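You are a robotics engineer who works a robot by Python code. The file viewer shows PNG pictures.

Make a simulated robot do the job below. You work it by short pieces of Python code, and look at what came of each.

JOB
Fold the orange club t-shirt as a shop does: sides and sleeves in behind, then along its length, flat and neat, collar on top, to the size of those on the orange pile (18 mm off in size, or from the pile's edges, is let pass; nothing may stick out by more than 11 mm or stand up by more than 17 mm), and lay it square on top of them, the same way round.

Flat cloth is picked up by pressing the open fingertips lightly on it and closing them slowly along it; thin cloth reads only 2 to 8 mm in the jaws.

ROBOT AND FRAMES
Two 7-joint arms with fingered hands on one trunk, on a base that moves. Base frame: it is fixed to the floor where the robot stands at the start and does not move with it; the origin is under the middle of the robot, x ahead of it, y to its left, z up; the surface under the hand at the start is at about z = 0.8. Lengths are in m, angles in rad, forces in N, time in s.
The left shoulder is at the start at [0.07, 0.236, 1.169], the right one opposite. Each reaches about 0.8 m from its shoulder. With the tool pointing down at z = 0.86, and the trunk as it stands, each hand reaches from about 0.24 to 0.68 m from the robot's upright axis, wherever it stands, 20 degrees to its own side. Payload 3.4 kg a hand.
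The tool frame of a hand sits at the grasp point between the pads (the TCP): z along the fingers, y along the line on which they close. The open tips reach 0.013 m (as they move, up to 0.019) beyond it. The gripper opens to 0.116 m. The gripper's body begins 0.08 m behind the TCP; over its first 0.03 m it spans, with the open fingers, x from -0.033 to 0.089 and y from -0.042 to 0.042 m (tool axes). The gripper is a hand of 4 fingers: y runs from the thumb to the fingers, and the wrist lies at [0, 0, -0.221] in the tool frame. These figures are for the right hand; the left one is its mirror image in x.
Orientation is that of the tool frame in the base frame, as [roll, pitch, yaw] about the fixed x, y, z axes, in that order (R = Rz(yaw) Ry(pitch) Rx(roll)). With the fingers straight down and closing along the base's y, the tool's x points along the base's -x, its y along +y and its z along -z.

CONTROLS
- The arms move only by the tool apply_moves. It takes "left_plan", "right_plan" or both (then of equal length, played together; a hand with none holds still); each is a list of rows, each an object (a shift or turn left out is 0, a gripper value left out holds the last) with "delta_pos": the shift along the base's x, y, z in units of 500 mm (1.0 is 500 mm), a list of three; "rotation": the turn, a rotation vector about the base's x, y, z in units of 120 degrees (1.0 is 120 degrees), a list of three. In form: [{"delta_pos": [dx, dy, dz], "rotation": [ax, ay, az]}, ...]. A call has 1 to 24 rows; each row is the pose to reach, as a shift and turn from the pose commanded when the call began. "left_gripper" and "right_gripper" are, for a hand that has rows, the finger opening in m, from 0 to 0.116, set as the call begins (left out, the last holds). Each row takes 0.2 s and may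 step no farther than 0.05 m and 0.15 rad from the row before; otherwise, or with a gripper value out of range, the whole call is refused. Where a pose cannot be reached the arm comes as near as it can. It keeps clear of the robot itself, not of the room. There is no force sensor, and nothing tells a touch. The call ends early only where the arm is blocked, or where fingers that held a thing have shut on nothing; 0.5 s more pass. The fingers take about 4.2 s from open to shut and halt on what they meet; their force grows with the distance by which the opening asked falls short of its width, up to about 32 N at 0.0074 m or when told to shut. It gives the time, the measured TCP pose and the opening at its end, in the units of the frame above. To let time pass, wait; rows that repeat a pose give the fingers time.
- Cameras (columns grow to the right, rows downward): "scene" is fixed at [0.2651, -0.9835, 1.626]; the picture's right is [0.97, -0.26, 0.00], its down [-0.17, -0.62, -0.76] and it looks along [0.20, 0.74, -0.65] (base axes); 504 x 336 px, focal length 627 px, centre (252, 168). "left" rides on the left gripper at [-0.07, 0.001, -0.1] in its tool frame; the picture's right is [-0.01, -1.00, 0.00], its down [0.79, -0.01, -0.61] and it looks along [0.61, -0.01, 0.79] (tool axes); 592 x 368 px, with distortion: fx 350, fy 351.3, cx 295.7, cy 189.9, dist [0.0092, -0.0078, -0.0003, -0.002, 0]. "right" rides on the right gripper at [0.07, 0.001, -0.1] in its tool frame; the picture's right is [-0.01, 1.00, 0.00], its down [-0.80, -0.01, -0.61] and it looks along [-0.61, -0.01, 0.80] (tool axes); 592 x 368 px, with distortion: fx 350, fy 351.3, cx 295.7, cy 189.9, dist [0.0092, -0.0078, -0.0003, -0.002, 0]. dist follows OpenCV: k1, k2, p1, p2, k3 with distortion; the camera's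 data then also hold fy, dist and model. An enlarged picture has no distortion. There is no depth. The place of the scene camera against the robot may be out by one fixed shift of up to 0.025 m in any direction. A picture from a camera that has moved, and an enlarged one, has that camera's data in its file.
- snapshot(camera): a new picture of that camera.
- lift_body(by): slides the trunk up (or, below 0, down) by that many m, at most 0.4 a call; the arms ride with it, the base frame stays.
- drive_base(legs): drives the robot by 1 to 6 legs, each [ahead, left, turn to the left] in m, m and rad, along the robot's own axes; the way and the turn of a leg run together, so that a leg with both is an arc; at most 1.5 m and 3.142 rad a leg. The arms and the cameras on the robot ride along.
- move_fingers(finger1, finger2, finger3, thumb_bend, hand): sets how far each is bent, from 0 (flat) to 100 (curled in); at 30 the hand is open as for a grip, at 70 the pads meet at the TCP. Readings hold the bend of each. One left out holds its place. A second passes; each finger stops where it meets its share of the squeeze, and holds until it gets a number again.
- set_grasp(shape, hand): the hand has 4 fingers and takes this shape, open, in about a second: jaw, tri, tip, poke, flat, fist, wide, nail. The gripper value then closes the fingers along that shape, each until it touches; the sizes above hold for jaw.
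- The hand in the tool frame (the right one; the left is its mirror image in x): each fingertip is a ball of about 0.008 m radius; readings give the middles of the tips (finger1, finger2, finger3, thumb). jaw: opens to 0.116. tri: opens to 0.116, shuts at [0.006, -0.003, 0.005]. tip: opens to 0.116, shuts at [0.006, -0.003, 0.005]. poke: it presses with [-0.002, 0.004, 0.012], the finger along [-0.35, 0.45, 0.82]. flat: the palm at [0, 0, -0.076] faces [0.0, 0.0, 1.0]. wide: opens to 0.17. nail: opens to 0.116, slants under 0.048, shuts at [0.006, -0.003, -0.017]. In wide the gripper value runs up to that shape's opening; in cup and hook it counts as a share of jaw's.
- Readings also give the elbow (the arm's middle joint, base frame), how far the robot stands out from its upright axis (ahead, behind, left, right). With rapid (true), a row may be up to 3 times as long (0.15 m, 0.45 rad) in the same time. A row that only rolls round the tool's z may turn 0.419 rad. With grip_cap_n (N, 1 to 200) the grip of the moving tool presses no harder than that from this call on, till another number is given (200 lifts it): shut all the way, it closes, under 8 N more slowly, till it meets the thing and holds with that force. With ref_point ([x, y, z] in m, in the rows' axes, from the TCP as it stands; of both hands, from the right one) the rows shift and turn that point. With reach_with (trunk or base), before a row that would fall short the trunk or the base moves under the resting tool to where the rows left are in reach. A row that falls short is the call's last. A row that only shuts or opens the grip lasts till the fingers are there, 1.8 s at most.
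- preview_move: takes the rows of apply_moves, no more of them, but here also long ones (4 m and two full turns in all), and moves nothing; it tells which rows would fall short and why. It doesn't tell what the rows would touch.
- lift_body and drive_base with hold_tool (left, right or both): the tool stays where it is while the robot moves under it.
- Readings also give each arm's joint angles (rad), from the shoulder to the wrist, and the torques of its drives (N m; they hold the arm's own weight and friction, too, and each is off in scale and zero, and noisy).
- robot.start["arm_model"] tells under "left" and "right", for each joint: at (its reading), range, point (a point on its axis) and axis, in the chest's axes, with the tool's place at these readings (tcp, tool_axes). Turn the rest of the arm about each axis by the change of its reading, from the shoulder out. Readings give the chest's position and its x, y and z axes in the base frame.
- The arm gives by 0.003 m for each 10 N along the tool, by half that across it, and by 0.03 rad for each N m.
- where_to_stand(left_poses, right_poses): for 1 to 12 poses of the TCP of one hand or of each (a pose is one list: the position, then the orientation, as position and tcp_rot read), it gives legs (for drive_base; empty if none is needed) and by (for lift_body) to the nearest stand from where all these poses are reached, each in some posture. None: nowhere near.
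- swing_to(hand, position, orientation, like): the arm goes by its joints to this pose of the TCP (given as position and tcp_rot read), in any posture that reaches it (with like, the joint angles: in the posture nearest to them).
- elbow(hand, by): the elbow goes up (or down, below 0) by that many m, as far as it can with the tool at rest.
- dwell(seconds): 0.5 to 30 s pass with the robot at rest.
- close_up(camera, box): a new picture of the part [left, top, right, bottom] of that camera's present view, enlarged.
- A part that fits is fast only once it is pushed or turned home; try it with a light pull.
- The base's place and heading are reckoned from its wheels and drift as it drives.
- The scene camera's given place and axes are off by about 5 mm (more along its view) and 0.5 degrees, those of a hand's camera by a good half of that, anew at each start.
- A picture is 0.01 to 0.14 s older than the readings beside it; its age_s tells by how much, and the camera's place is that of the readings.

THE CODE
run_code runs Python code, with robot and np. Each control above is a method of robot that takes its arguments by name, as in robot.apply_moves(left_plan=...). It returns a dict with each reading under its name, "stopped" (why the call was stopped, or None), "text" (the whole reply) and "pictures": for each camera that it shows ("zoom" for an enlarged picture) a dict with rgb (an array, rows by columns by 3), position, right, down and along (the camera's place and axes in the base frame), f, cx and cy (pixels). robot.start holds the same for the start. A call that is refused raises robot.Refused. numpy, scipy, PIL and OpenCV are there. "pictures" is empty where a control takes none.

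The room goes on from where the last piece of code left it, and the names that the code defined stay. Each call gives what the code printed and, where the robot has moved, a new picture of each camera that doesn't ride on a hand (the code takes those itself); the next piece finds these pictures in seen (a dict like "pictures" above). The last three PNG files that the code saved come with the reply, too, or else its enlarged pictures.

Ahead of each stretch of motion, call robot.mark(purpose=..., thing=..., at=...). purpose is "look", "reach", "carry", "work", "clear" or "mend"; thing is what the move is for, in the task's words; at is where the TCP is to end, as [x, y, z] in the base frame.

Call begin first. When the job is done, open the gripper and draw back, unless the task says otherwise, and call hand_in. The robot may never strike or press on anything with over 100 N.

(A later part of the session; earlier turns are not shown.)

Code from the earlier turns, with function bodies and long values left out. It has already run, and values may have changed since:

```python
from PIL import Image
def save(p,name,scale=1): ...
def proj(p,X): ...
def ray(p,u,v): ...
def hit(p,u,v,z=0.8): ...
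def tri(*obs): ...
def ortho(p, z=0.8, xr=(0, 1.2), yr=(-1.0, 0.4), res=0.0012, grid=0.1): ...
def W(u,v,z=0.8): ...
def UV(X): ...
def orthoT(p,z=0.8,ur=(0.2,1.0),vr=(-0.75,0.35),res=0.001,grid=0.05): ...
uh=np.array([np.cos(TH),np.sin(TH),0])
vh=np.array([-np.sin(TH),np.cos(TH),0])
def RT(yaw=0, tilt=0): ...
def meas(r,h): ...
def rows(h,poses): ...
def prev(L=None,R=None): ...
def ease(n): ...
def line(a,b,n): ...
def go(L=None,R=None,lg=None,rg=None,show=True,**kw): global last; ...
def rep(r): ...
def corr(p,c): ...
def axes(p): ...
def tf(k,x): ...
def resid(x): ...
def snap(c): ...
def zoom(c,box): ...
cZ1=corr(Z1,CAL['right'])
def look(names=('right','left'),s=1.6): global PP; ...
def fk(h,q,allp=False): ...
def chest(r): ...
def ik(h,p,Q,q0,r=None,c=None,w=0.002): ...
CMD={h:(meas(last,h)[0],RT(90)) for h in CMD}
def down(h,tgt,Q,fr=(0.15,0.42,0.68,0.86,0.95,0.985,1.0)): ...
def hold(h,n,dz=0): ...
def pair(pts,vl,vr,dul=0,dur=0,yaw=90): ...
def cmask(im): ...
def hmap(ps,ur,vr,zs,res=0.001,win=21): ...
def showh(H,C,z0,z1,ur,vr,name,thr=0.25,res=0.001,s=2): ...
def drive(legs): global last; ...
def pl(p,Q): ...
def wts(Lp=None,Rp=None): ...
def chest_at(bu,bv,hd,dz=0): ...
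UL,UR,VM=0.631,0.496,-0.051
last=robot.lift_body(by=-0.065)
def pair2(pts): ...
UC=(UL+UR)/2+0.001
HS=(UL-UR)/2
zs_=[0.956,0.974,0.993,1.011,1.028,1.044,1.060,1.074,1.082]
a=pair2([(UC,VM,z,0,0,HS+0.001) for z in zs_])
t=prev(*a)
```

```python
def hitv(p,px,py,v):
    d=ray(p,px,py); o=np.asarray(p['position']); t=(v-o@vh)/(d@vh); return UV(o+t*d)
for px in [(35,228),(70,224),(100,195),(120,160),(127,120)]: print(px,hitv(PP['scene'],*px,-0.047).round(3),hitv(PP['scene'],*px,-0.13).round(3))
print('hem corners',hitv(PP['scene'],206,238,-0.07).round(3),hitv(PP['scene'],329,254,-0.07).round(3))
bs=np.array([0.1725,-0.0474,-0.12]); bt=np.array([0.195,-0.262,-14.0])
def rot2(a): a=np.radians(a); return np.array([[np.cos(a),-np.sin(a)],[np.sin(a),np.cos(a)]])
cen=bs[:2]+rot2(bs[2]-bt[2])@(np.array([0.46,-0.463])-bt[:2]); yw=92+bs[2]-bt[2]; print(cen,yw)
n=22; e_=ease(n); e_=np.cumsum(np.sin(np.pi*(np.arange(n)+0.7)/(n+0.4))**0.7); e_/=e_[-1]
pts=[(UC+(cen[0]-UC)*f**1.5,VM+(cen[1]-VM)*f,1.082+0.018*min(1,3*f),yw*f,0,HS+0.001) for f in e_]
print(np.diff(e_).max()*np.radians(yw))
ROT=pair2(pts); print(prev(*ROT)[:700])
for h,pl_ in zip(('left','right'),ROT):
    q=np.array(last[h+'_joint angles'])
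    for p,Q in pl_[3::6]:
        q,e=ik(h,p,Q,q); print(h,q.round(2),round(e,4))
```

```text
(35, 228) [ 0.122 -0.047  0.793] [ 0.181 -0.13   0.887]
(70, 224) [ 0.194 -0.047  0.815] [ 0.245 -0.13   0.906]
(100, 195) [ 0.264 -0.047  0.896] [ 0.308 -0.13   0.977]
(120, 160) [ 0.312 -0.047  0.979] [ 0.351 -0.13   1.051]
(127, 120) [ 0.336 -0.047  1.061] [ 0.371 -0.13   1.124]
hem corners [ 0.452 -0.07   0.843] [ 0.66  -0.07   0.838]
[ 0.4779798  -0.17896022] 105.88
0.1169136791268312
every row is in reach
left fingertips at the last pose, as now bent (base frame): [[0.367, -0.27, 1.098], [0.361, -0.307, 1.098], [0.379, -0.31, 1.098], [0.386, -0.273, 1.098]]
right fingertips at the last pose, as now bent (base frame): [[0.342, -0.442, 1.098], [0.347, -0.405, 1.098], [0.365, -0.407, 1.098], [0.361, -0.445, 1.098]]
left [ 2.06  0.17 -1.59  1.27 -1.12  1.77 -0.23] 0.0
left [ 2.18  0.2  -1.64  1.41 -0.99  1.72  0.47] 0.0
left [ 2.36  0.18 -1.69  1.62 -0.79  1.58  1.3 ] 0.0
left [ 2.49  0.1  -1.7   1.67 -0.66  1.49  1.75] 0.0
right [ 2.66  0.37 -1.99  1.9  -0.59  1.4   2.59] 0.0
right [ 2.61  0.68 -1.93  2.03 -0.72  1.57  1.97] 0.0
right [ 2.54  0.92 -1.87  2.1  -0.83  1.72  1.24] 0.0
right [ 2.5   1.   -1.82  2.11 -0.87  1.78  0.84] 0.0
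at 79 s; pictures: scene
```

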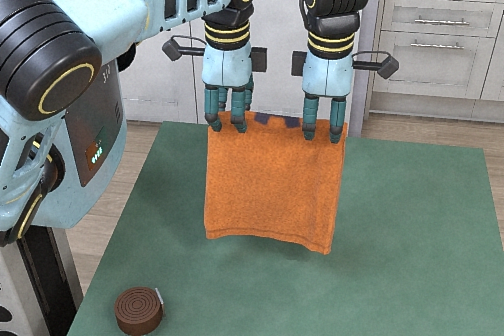

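```python
robot.mark(purpose="carry",thing="orange club t-shirt, to the orange pile",at=[float(a) for a in W(0.462,-0.531,1.10)])
go(*ROT); look(); save(zoom('scene',[60,20,400,336]),'zs.png',2)
```

```text
t 85.1 chest z 1.1052
left uvz [ 0.4583 -0.113   1.0996] err mm [-1.   0.1 -0.4] deg 0.21 w 0.0142 bend [71.0, 70.0, 70.0, 66.0]
   tips [[-19.2, 7.5, 2.0], [19.0, 8.5, 2.1], [19.3, -9.2, 1.9], [-17.4, -10.0, 1.8]] tip z [1.0977 1.0975 1.0976 1.0978]
   q [2.438, 0.115, -1.644, 1.684, -0.71, 1.527, 1.792] tau [9.96, 6.34, 5.74, -1.73, 0.26, -0.08, -0.13] elbow [0.42  0.19  1.314]
right uvz [ 0.4958 -0.2445  1.0999] err mm [-0.9  0.4 -0.1] deg 0.21 w 0.0136 bend [70.0, 70.0, 70.0, 66.0]
   tips [[19.2, 9.1, 2.5], [-19.1, 8.9, 1.9], [-19.1, -9.4, 1.7], [20.6, -10.4, 2.1]] tip z [1.0973 1.098  1.0983 1.0978]
   q [2.475, 1.0, -1.784, 2.112, -0.871, 1.792, 0.86] tau [7.35, -4.09, 5.08, -4.01, -0.05, 0.18, -0.27] elbow [ 0.351 -0.499  1.236]
at 85 s; pictures: scene, right.png, left.png, zs.png
```

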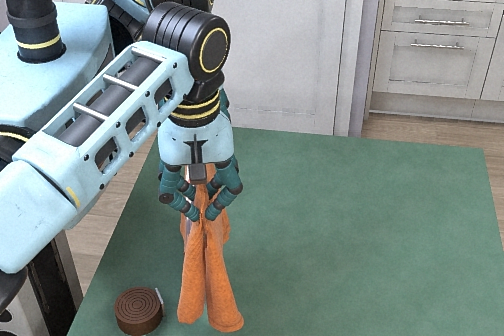

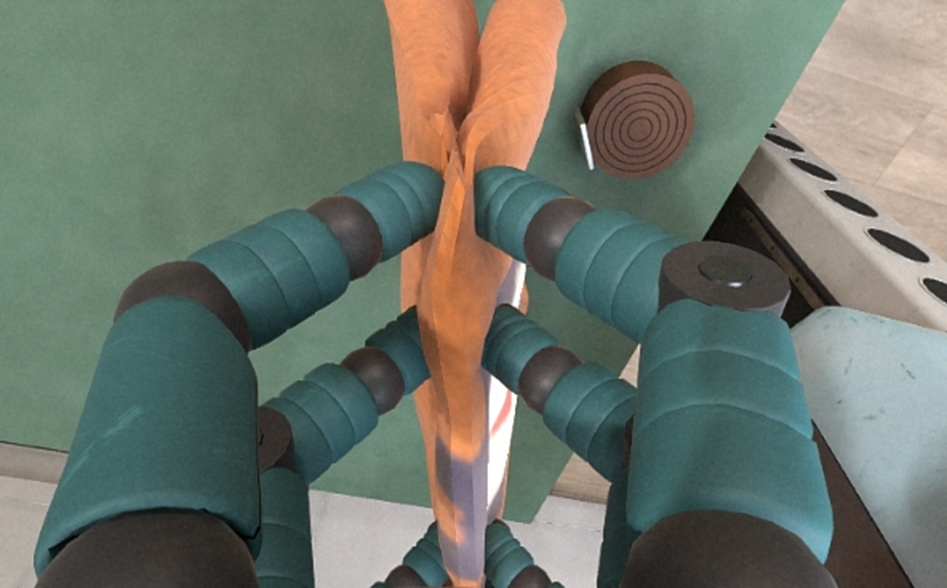

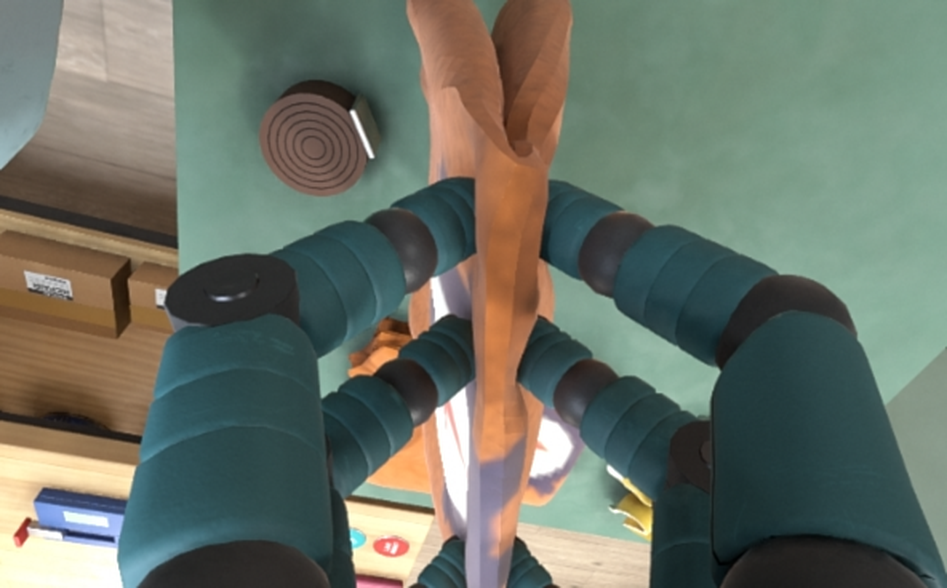

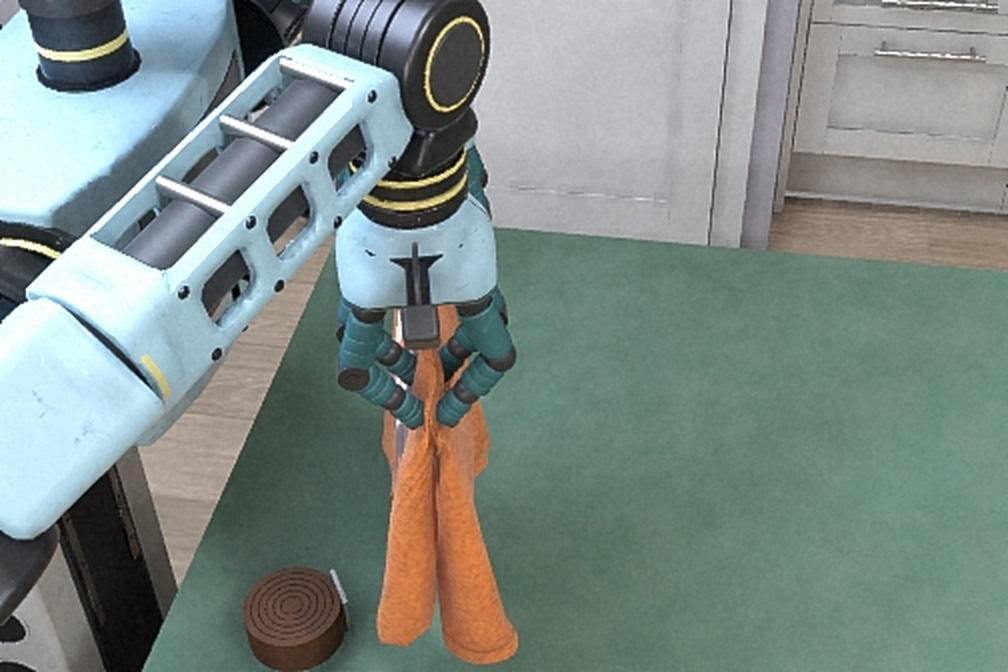

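```python
print(last['time'], UV(CMD['right'][0]), UV(CMD['left'][0]))
zs=zoom('scene',[150,200,290,336]); save(zs,'zs.png',2.2); print(zs['rgb'].shape)
for nm,px,v in [('hem near cam',(226,332),-0.272),('hem outer',(244,320),-0.25),('shoulder',(190,322),-0.278),('shoulder out',(178,318),-0.27)]:
    X=hitv(PP['scene'],*px,v); print(nm,X.round(3),'off plane',((X[:2]-cen)@rot2(yw-90)[:,0]).round(3),'along',((X[:2]-cen)@rot2(yw-90)[:,1]).round(3))
def layp(seq,vc=-0.462,yaw=92,u_ref=0.56):
    return [(u,vc+(u-u_ref)*np.tan(np.radians(yaw-90)),z,yaw,t,HS+0.001) for u,z,t in seq]
def back(pts,bt):
    o=[]
    for u,v,z,y,t,s in pts:
        c=bs[:2]+rot2(bs[2]-bt[2])@(np.array([u,v])-bt[:2]); o.append((c[0],c[1],z,y+bs[2]-bt[2],t,s))
    return o
seq=[(0.46,1.1,0),(0.43,1.08,-8),(0.40,1.06,-15),(0.395,1.045,-18),(0.44,1.04,-20),(0.48,1.025,-22),(0.53,0.99,-23),(0.58,0.94,-24),(0.62,0.895,-25),(0.657,0.853,-25),(0.672,0.875,-22),(0.67,0.92,-12)]
for b in [np.array([0.195,-0.262,-14.0]),np.array([0.18,-0.265,-14.0])]:
    a=pair2(back(layp(seq),b)); print(b,prev(*a)[:500].split('left fingertips')[0])
    for h,pl_ in zip(('left','right'),a):
        q=np.array(last[h+'_joint angles'])
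        for i,(p,Q) in enumerate(pl_):
            q,e=ik(h,p,Q,q)
            if i in(3,9,10): print(h,i,q.round(2),round(e,4))
```

```text
85.1 [ 0.49672301 -0.24484605  1.1       ] [ 0.45923659 -0.1130744   1.1       ]
(336, 504, 3)
hem near cam [ 0.526 -0.272  0.875] off plane 0.021 along -0.103
hem outer [ 0.548 -0.25   0.877] off plane 0.048 along -0.088
shoulder [ 0.477 -0.278  0.896] off plane -0.028 along -0.095
shoulder out [ 0.458 -0.27   0.89 ] off plane -0.045 along -0.082
[  0.195  -0.262 -14.   ] every row is in reach

left 3 [ 2.26  0.11 -1.65  1.8  -0.59  1.35  1.84] 0.0
left 9 [ 1.66 -0.01 -1.98  0.85 -0.84  1.55  1.03] 0.0
left 10 [ 1.71 -0.02 -1.98  0.83 -0.86  1.56  1.02] 0.0
right 3 [ 2.39  1.07 -1.89  2.25 -0.77  1.86  0.91] 0.0
right 9 [ 1.68  0.17 -2.05  0.83 -1.04  1.73  0.29] 0.0
right 10 [ 1.71  0.16 -2.04  0.8  -1.05  1.73  0.28] 0.0
[  0.18   -0.265 -14.   ] every row is in reach

left 3 [ 2.25  0.13 -1.66  1.78 -0.6   1.37  1.8 ] 0.0
left 9 [ 1.63 -0.05 -1.98  0.73 -0.85  1.59  0.97] 0.0
left 10 [ 1.68 -0.06 -1.98  0.71 -0.86  1.61  0.96] 0.0
right 3 [ 2.37  1.02 -1.89  2.19 -0.78  1.84  0.89] 0.0
right 9 [ 1.63  0.08 -2.06  0.63 -1.05  1.77  0.21] 0.0001
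right 10 [ 1.67  0.05 -2.04  0.59 -1.05  1.78  0.19] 0.0
at 85 s; pictures: scene, zs.png
```

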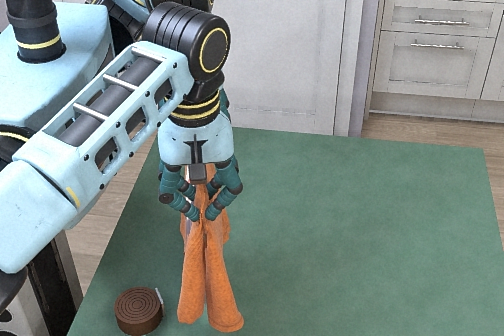

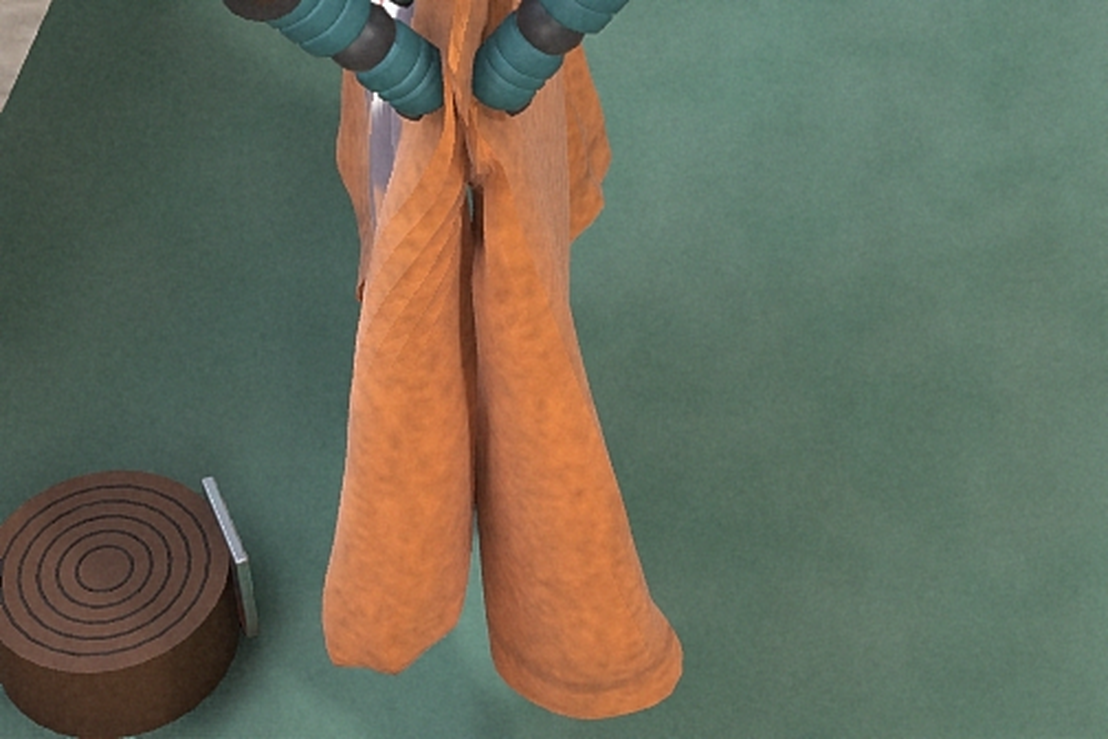

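```python
bt=np.array([0.19,-0.262,-14.0])
th=np.radians(bt[2]-bs[2]); d=rot2(-bs[2]-np.degrees(th)/2)@(bt[:2]-bs[:2]); print(d,th)
drive([[float(d[0]),float(d[1]),float(th)]]); look()
```

```text
[ 0.04374351 -0.210822  ] -0.24225170017681297
base [ 0.1918 -0.2609  0.    ] -13.64 None
t 87.5 chest z 1.1052
left uvz [ 0.4538 -0.393   1.0996] err mm [-1.4 -1.2 -0.4] deg 0.25 w 0.0142 bend [71.0, 70.0, 70.0, 66.0]
   tips [[-19.2, 7.5, 2.0], [19.0, 8.5, 2.1], [19.3, -9.2, 1.9], [-17.4, -10.0, 1.8]] tip z [1.0977 1.0975 1.0976 1.0978]
   q [2.436, 0.115, -1.644, 1.681, -0.71, 1.527, 1.792] tau [9.51, 6.56, 6.03, -1.52, 0.22, -0.19, -0.14] elbow [ 0.489 -0.087  1.313]
right uvz [ 0.4582 -0.5292  1.0996] err mm [-2.6 -0.5 -0.4] deg 0.31 w 0.0136 bend [70.0, 70.0, 70.0, 66.0]
   tips [[19.2, 9.1, 2.5], [-19.1, 8.9, 1.9], [-19.1, -9.4, 1.7], [19.4, -9.7, 1.7]] tip z [1.097  1.0978 1.098  1.0978]
   q [2.475, 1.0, -1.784, 2.112, -0.871, 1.794, 0.86] tau [7.62, -4.26, 5.52, -3.98, 0.02, 0.06, -0.17] elbow [ 0.258 -0.741  1.236]
at 89 s; pictures: scene, right.png, left.png
```

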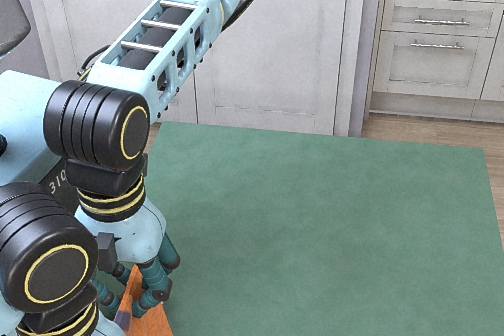

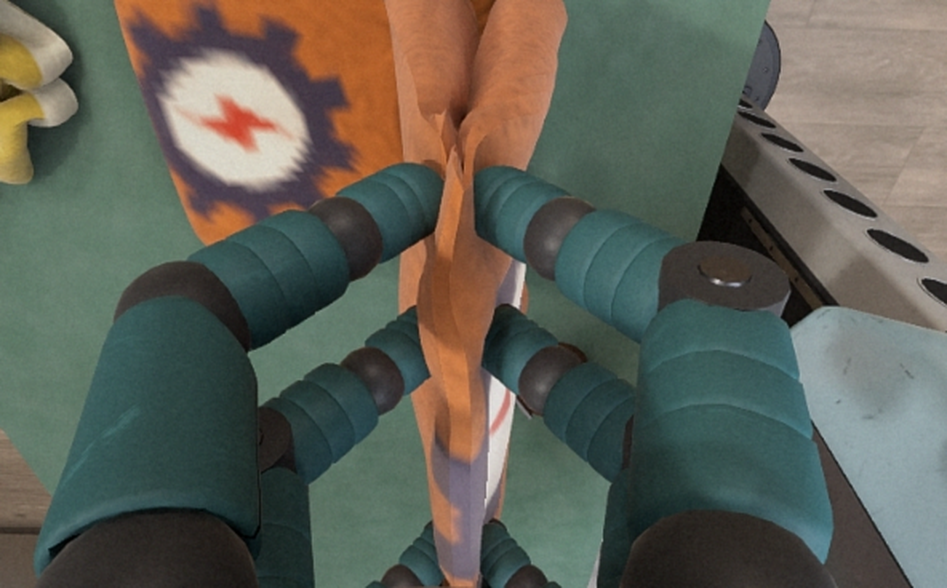

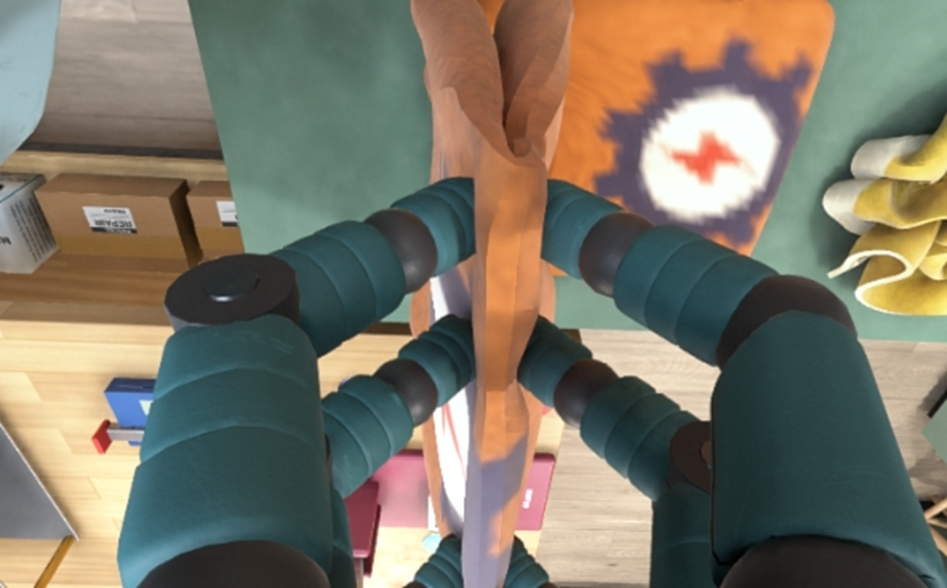

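```python
P7=dict(PP); P7['zr']=zoom('right',[50,0,270,170]); P7['zl']=zoom('left',[330,0,560,180])
X,e=tri((PP['right'],238/1.6,121/1.6),(PP['left'],707/1.6,157/1.6)); print('bolt',UV(X),e)
ur,vr=(0.40,0.80),(-0.62,-0.32)
H,C=hmap([P7['zr'],P7['zl']],ur,vr,np.arange(0.80,0.86,0.001),win=30); showh(H,C,0.8,0.85,ur,vr,'h.png',thr=0.35)
Image.fromarray(np.hstack([orthoT(p,0.832,ur,vr,0.0006,0.02) for p in(P7['zr'],P7['zl'],cZ1)])).save('a.png')
```

```text
bolt [ 0.6112462  -0.46304963  0.83355086] [np.float64(0.0007343773553292193), np.float64(0.0007343773553293522)]
at 89 s; pictures: h.png, a.png
```

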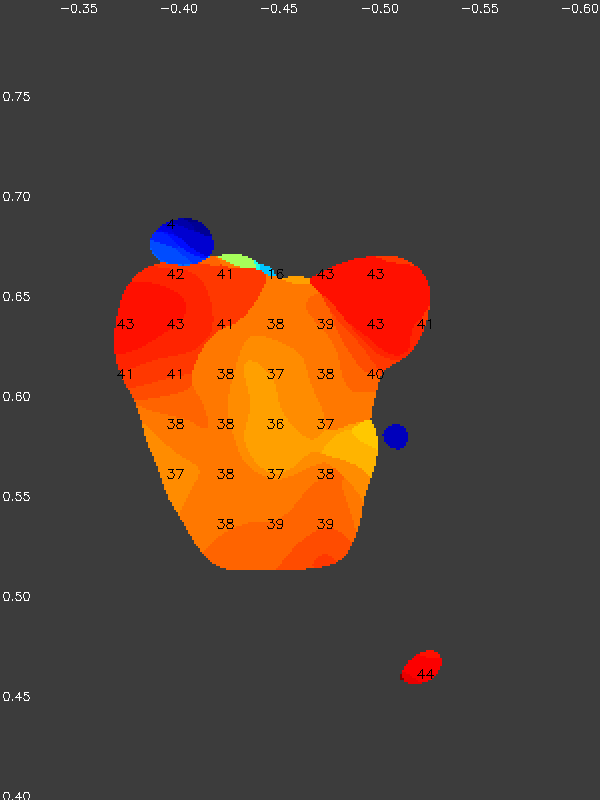

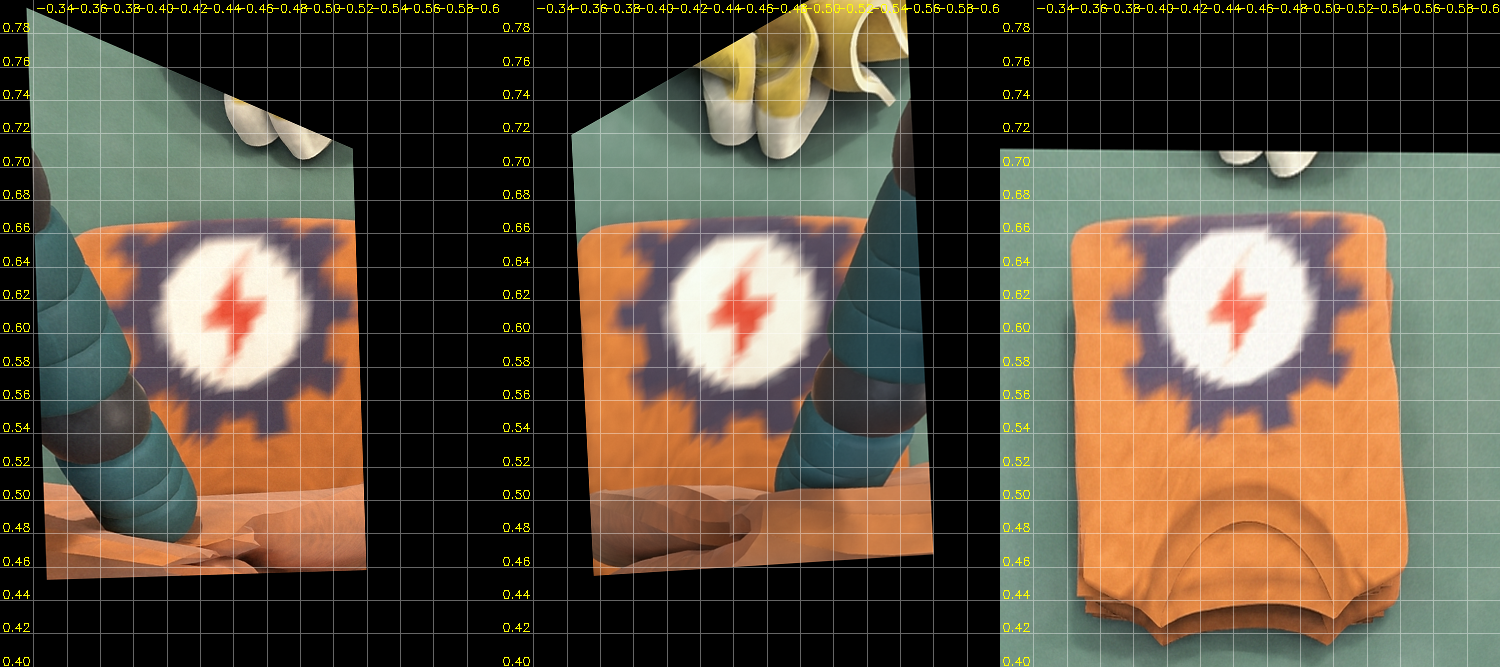

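```python
for h in CMD: CMD[h]=(CMD[h][0]-0.001*uh-0.0011*vh,CMD[h][1])
VC,YW=-0.4632,91.5
robot.mark(purpose="carry",thing="orange club t-shirt, lay it on the orange pile",at=[float(a) for a in W(0.651,-0.529,0.862)])
seq1=[(0.45,1.098,-2),(0.436,1.093,-5),(0.418,1.084,-9),(0.403,1.073,-13),(0.394,1.062,-16),(0.394,1.053,-18),(0.403,1.049,-19),(0.420,1.047,-20),(0.440,1.044,-21),(0.461,1.040,-22),(0.482,1.032,-22),(0.502,1.022,-23),(0.514,1.014,-23)]
seq2=[(0.524,1.007,-23),(0.541,0.992,-23),(0.559,0.974,-23),(0.576,0.955,-24),(0.588,0.94,-24)]
seq3=[(0.597,0.928,-24),(0.612,0.909,-24),(0.626,0.891,-24),(0.638,0.877,-24),(0.645,0.868,-24),(0.648,0.864,-24)]
a=pair2(layp(seq1+seq2+seq3,VC,YW)); t=prev(*a); print(t[:300])
if t.startswith('every'): go(*pair2(layp(seq1,VC,YW))); look()
```

```text
every row is in reach
left fingertips at the last pose, as now bent (base frame): [[0.432, -0.6, 0.865], [0.415, -0.634, 0.866], [0.431, -0.64, 0.858], [0.446, -0.607, 0.858]]
right fingertips at the last pose, as now bent (base frame): [[0.362, -0.76, 0.866], [0.377, -0.724, 0.866], [0.392, -0.731,
t 91.7 chest z 1.1047
left uvz [ 0.5126 -0.3942  1.0139] err mm [ 0.3  1.7 -0.1] deg 0.33 w 0.0142 bend [71.0, 70.0, 70.0, 66.0]
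   tips [[-18.5, 7.8, 2.6], [19.0, 8.5, 2.1], [19.3, -9.2, 1.9], [-17.4, -10.0, 1.8]] tip z [1.0145 1.0154 1.0086 1.0082]
   q [2.056, 0.169, -1.768, 1.518, -0.686, 1.51, 1.518] tau [13.68, 3.78, 7.62, -0.57, 0.61, -0.14, -0.15] elbow [ 0.556 -0.088  1.228]
right uvz [ 0.5147 -0.531   1.0137] err mm [-1.1  1.9 -0.3] deg 0.22 w 0.0137 bend [70.0, 70.0, 71.0, 66.0]
   tips [[19.0, 9.4, 3.0], [-19.1, 10.1, 3.6], [-18.9, -7.8, 2.4], [19.2, -9.1, 1.3]] tip z [1.0145 1.0144 1.0085 1.0089]
   q [2.155, 0.716, -1.939, 1.758, -0.883, 1.834, 0.717] tau [11.07, -1.83, 6.22, -2.38, 0.1, 0.42, -0.22] elbow [ 0.351 -0.706  1.22 ]
at 92 s; pictures: scene, right.png, left.png
```

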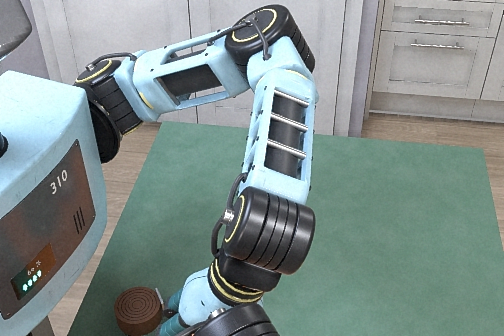

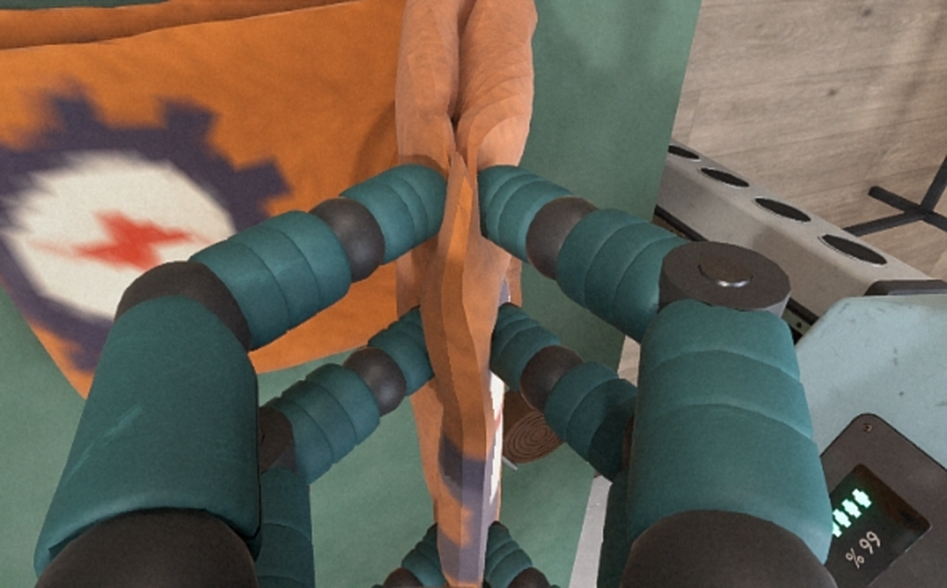

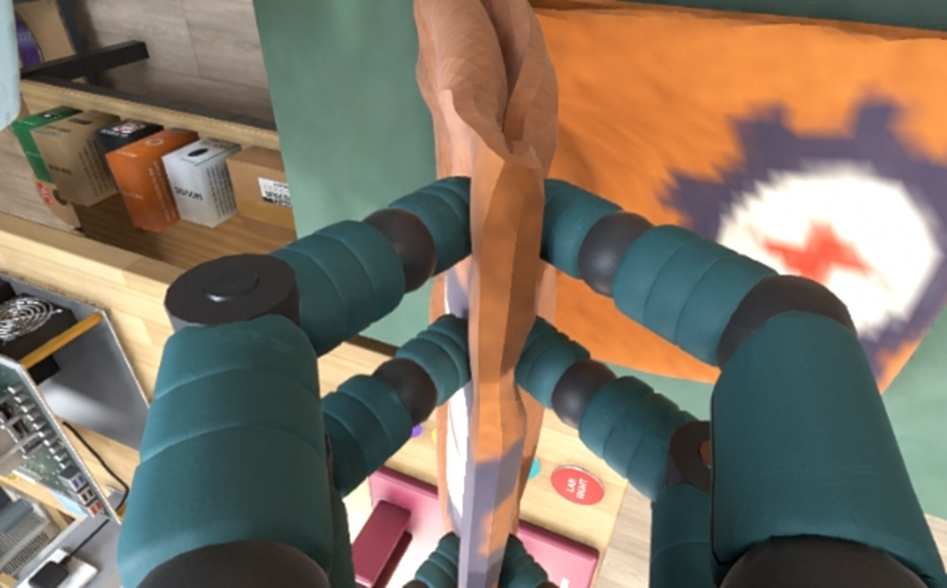

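```python
for h in CMD: CMD[h]=(CMD[h][0]+0.0012*vh,CMD[h][1])
seq2=[(0.522,1.010,-23),(0.534,1.003,-23),(0.551,0.992,-23),(0.567,0.978,-24),(0.583,0.962,-24),(0.596,0.948,-24),(0.602,0.940,-24)]
go(*pair2(layp(seq2,VC,YW))); look()
```

```text
t 94.4 chest z 1.1043
left uvz [ 0.5998 -0.3931  0.9399] err mm [-0.4  0.5 -0.1] deg 0.22 w 0.0142 bend [71.0, 70.0, 70.0, 66.0]
   tips [[-18.5, 7.8, 2.6], [19.0, 8.5, 2.1], [19.3, -9.2, 1.9], [-17.4, -10.0, 1.8]] tip z [0.9407 0.9415 0.9344 0.9342]
   q [1.862, 0.106, -1.874, 1.208, -0.798, 1.553, 1.26] tau [15.85, 2.22, 7.37, -0.5, 0.51, -0.11, -0.18] elbow [ 0.572 -0.109  1.175]
right uvz [ 0.6024 -0.5294  0.9401] err mm [-1.4  1.2  0.1] deg 0.26 w 0.0137 bend [70.0, 70.0, 71.0, 66.0]
   tips [[19.0, 9.4, 3.0], [-19.1, 10.1, 3.6], [-18.9, -7.8, 2.4], [19.2, -9.1, 1.3]] tip z [0.9411 0.941  0.9348 0.9352]
   q [1.936, 0.45, -2.005, 1.33, -0.979, 1.763, 0.515] tau [14.54, 0.18, 5.95, -2.48, 0.06, 0.47, -0.21] elbow [ 0.416 -0.657  1.185]
at 95 s; pictures: scene, right.png, left.png
```

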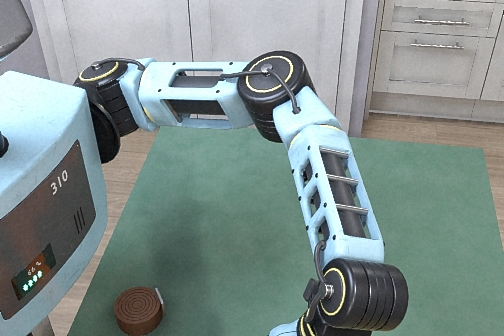

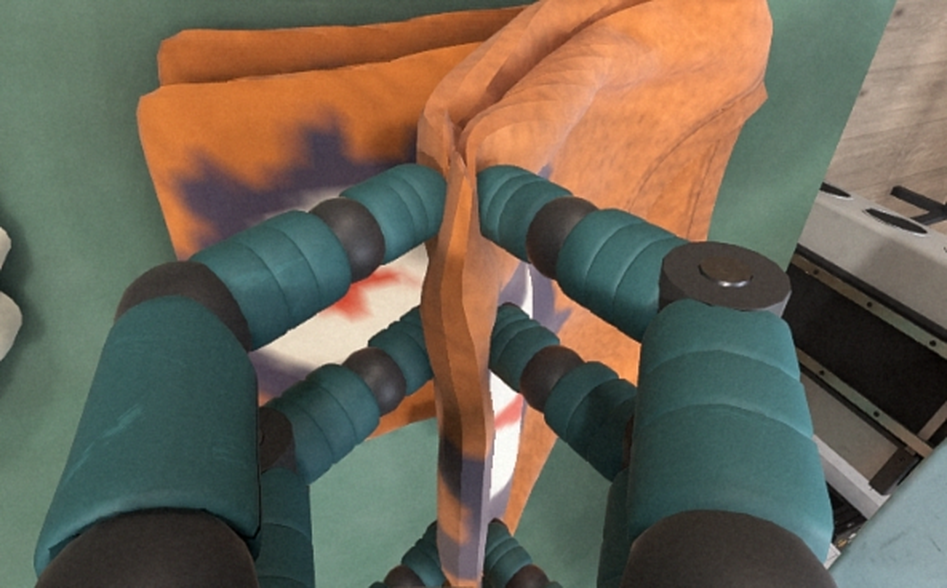

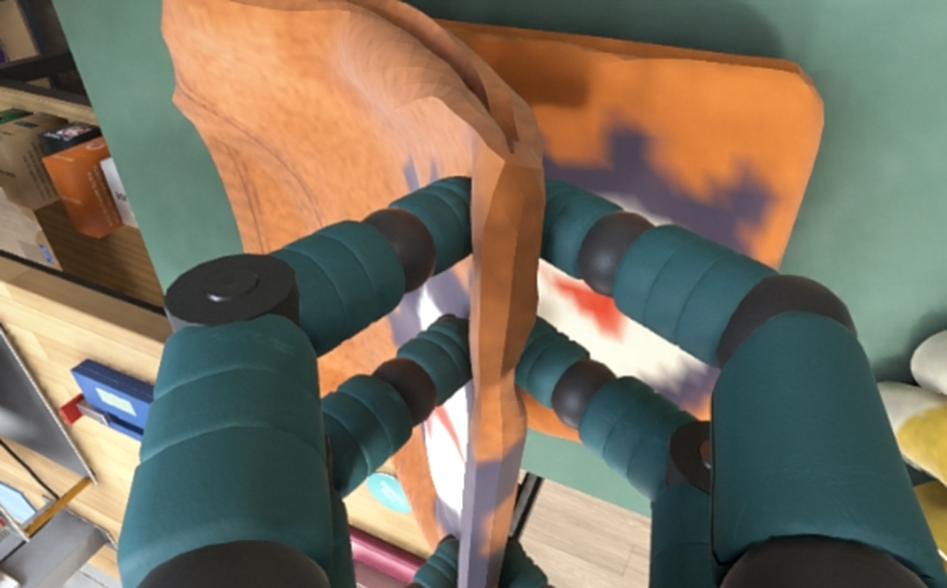

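```python
for z in(0.84,0.85,0.86,0.87):
    print(z,'tipR',UV(hit(PP['right'],767/1.6,96/1.6,z))[:2].round(3),'shR',UV(hit(PP['right'],771/1.6,25/1.6,z))[:2].round(3),'tipL',UV(hit(PP['left'],173/1.6,100/1.6,z))[:2].round(3),'shL',UV(hit(PP['left'],162/1.6,20/1.6,z))[:2].round(3))
print('pile corners',UV(hit(PP['right'],139/1.6,100/1.6,0.835)).round(3),UV(hit(PP['right'],165/1.6,38/1.6,0.812)).round(3),UV(hit(PP['left'],818/1.6,85/1.6,0.835)).round(3))
save(zoom('right',[240,0,520,170]),'zr.png',1.8); save(zoom('left',[80,0,360,170]),'zl.png',1.8)
```

```text
0.84 tipR [ 0.401 -0.519] shR [ 0.413 -0.551] tipL [ 0.395 -0.413] shL [ 0.403 -0.378]
0.85 tipR [ 0.414 -0.524] shR [ 0.425 -0.554] tipL [ 0.407 -0.408] shL [ 0.415 -0.375]
0.86 tipR [ 0.426 -0.528] shR [ 0.437 -0.556] tipL [ 0.42  -0.404] shL [ 0.427 -0.372]
0.87 tipR [ 0.439 -0.532] shR [ 0.448 -0.559] tipL [ 0.432 -0.399] shL [ 0.439 -0.369]
pile corners [ 0.664 -0.546  0.835] [ 0.653 -0.558  0.812] [ 0.659 -0.369  0.835]
at 95 s; pictures: zr.png, zl.png
```

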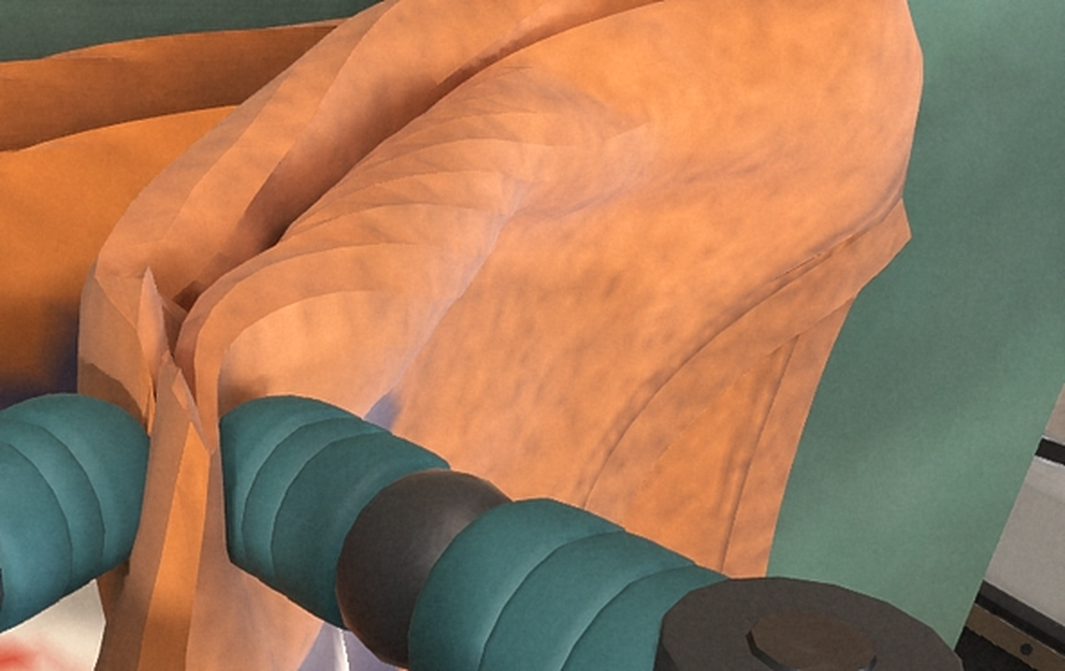

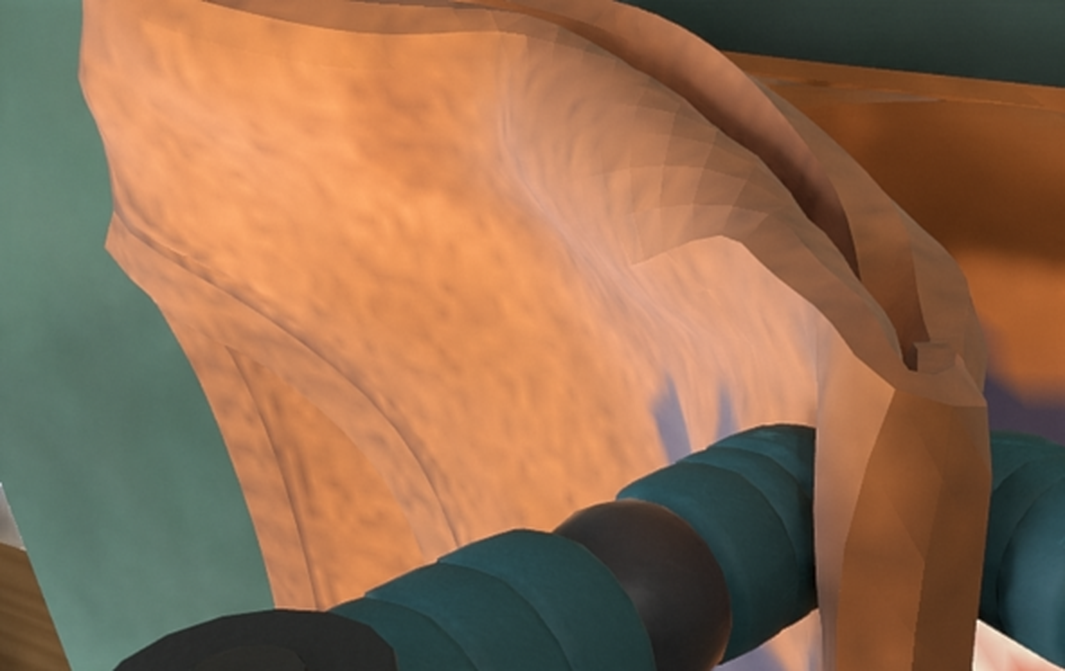

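```python
seq3=[(0.607,0.932,-24),(0.618,0.916,-24),(0.629,0.899,-24),(0.638,0.884,-24),(0.644,0.872,-24),(0.647,0.866,-24)]
go(*pair2(layp(seq3,VC,YW))); look()
```

```text
t 96.8 chest z 1.1043
left uvz [ 0.6452 -0.3923  0.8655] err mm [ 0.   0.2 -0.5] deg 0.25 w 0.0142 bend [71.0, 70.0, 70.0, 66.0]
   tips [[-18.5, 7.8, 2.6], [19.0, 8.5, 2.1], [19.3, -9.2, 1.9], [-17.4, -10.0, 1.8]] tip z [0.8663 0.8671 0.86   0.8597]
   q [1.688, 0.012, -1.939, 0.93, -0.874, 1.543, 1.075] tau [17.58, 2.14, 6.32, 0.03, 0.4, -0.07, -0.15] elbow [ 0.572 -0.135  1.126]
right uvz [ 0.6475 -0.5277  0.8659] err mm [-1.3  1.7 -0.1] deg 0.26 w 0.0137 bend [70.0, 70.0, 71.0, 66.0]
   tips [[19.0, 9.4, 3.0], [-19.1, 10.1, 3.6], [-18.9, -7.8, 2.4], [19.2, -9.1, 1.3]] tip z [0.8669 0.8668 0.8606 0.861 ]
   q [1.735, 0.269, -2.032, 0.997, -1.047, 1.705, 0.37] tau [15.92, 0.48, 4.9, -2.83, -0.08, 0.37, -0.19] elbow [ 0.451 -0.617  1.136]
at 98 s; pictures: scene, right.png, left.png
```

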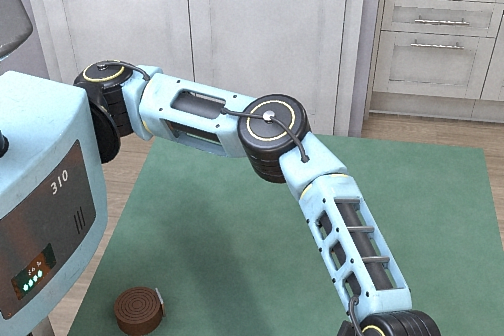

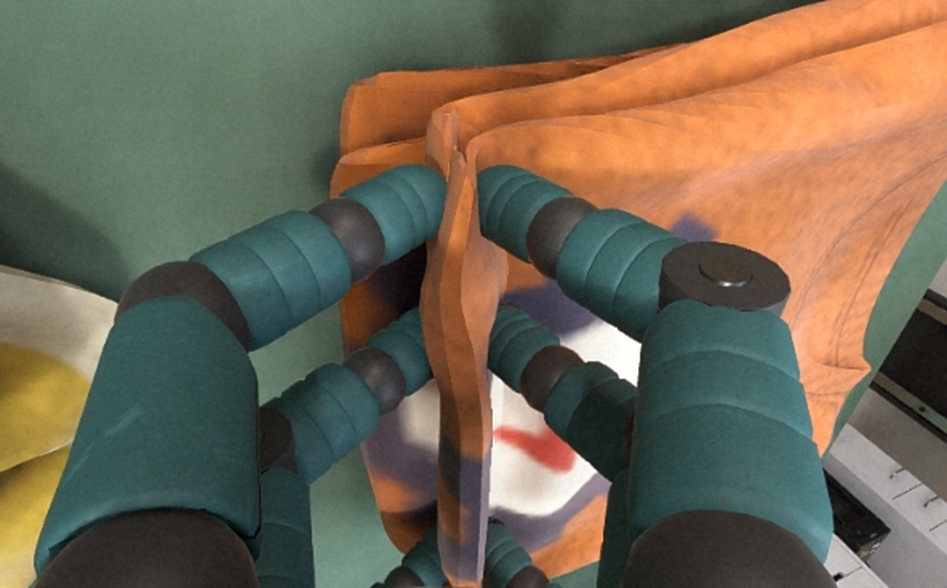

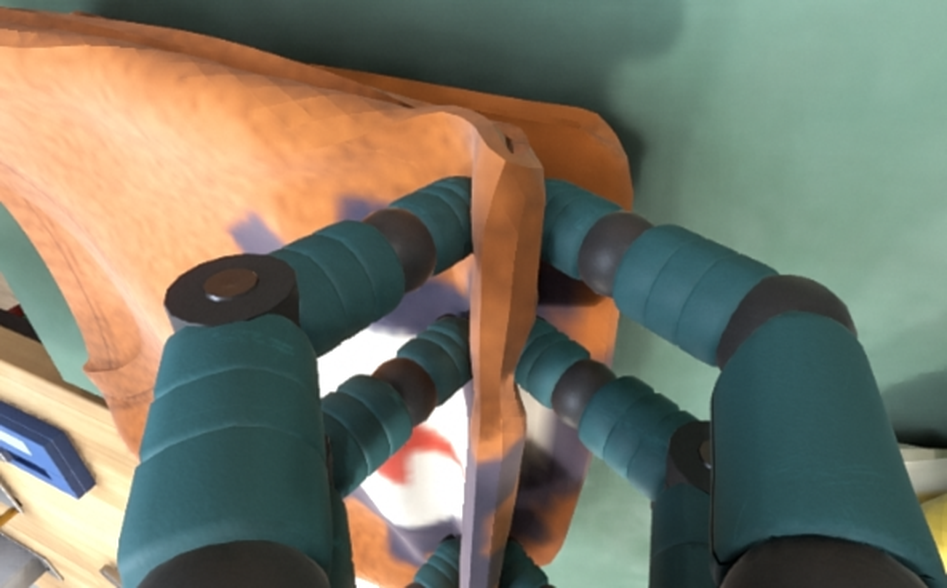

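```python
for dv in(-0.004,0,0.004):
    print('tipL',hitv(PP['right'],868/1.6,368/1.6,-0.407+dv).round(3),'tipR',hitv(PP['left'],85/1.6,370/1.6,-0.523+dv).round(3))
print('pile far edge',[UV(hit(PP[c],x/1.6,y/1.6,0.832)).round(3) for c,x,y in[('right',330,190),('right',345,350),('right',375,520),('left',634,200),('left',612,380),('left',560,545)]])
save(zoom('right',[180,0,592,256]),'zr.png',1.8); save(zoom('left',[0,0,412,256]),'zl.png',1.8)
```

```text
tipL [ 0.427 -0.411  0.855] tipR [ 0.421 -0.527  0.847]
tipL [ 0.421 -0.407  0.853] tipR [ 0.426 -0.523  0.849]
tipL [ 0.416 -0.403  0.851] tipR [ 0.431 -0.519  0.851]
pile far edge [array([ 0.668, -0.539,  0.832]), array([ 0.67 , -0.489,  0.832]), array([ 0.67 , -0.401,  0.832]), array([ 0.666, -0.381,  0.832]), array([ 0.671, -0.439,  0.832]), array([ 0.668, -0.533,  0.832])]
at 103 s; pictures: zr.png, zl.png
```

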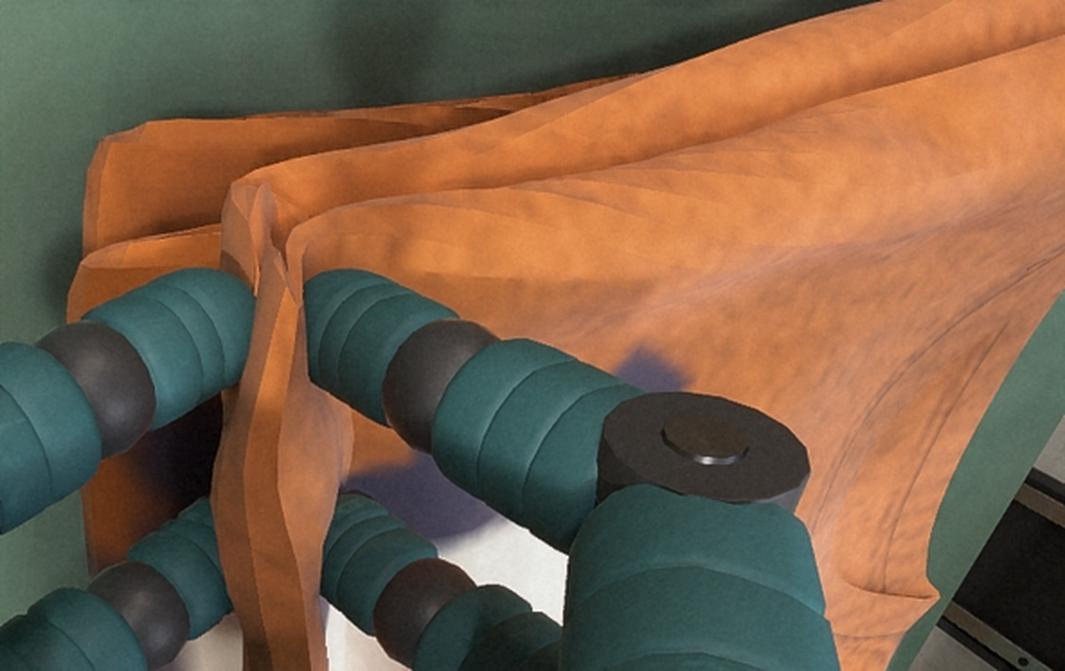

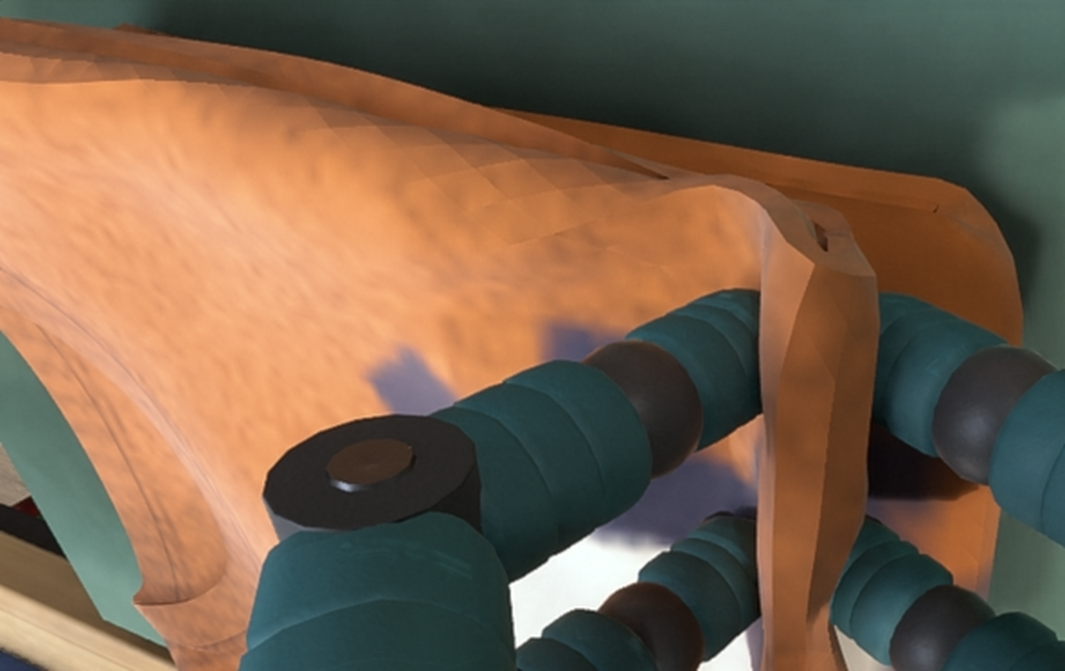

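```python
robot.mark(purpose="clear",thing="orange club t-shirt on the pile",at=[float(a) for a in W(0.60,-0.53,1.0)])
s1=[(0.647,0.866,-24),(0.648,0.867,-24),(0.650,0.868,-24),(0.653,0.868,-24),(0.658,0.869,-23),(0.664,0.871,-22),(0.668,0.874,-21)]
a=pair2(layp(s1,VC,YW)); t=prev(*a); print(t[:200])
if t.startswith('every'): go(*a,lg=0.04,rg=0.04); look()
```

```text
every row is in reach
left fingertips at the last pose, as now bent (base frame): [[0.449, -0.608, 0.875], [0.433, -0.643, 0.875], [0.449, -0.649, 0.869], [0.464, -0.615, 0.868]]
right fingertips at t
t 106.0 chest z 1.1043
left uvz [ 0.6667 -0.3914  0.8737] err mm [ 0.5  0.5 -0.3] deg 0.39 w 0.0397 bend [56.0, 56.0, 56.0, 57.0]
   tips [[-19.0, 28.0, 4.7], [19.9, 28.3, 5.5], [18.9, -28.2, 5.1], [-18.4, -28.3, 5.5]] tip z [0.8794 0.8789 0.8588 0.8582]
   q [1.702, -0.01, -1.943, 0.859, -0.899, 1.56, 1.04] tau [17.3, 0.69, 6.07, -0.27, 0.51, -0.03, -0.17] elbow [ 0.571 -0.141  1.13 ]
right uvz [ 0.6688 -0.5283  0.8733] err mm [-1.   0.5 -0.7] deg 0.37 w 0.0403 bend [56.0, 56.0, 56.0, 56.0]
   tips [[18.8, 28.9, 3.8], [-19.4, 28.0, 4.7], [-19.0, -27.4, 4.2], [19.2, -28.4, 5.1]] tip z [0.8801 0.8791 0.8596 0.8582]
   q [1.733, 0.227, -2.019, 0.902, -1.063, 1.702, 0.33] tau [15.99, -0.36, 4.75, -3.03, 0.1, 0.47, -0.13] elbow [ 0.456 -0.606  1.136]
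at 106 s; pictures: scene, right.png, left.png
```

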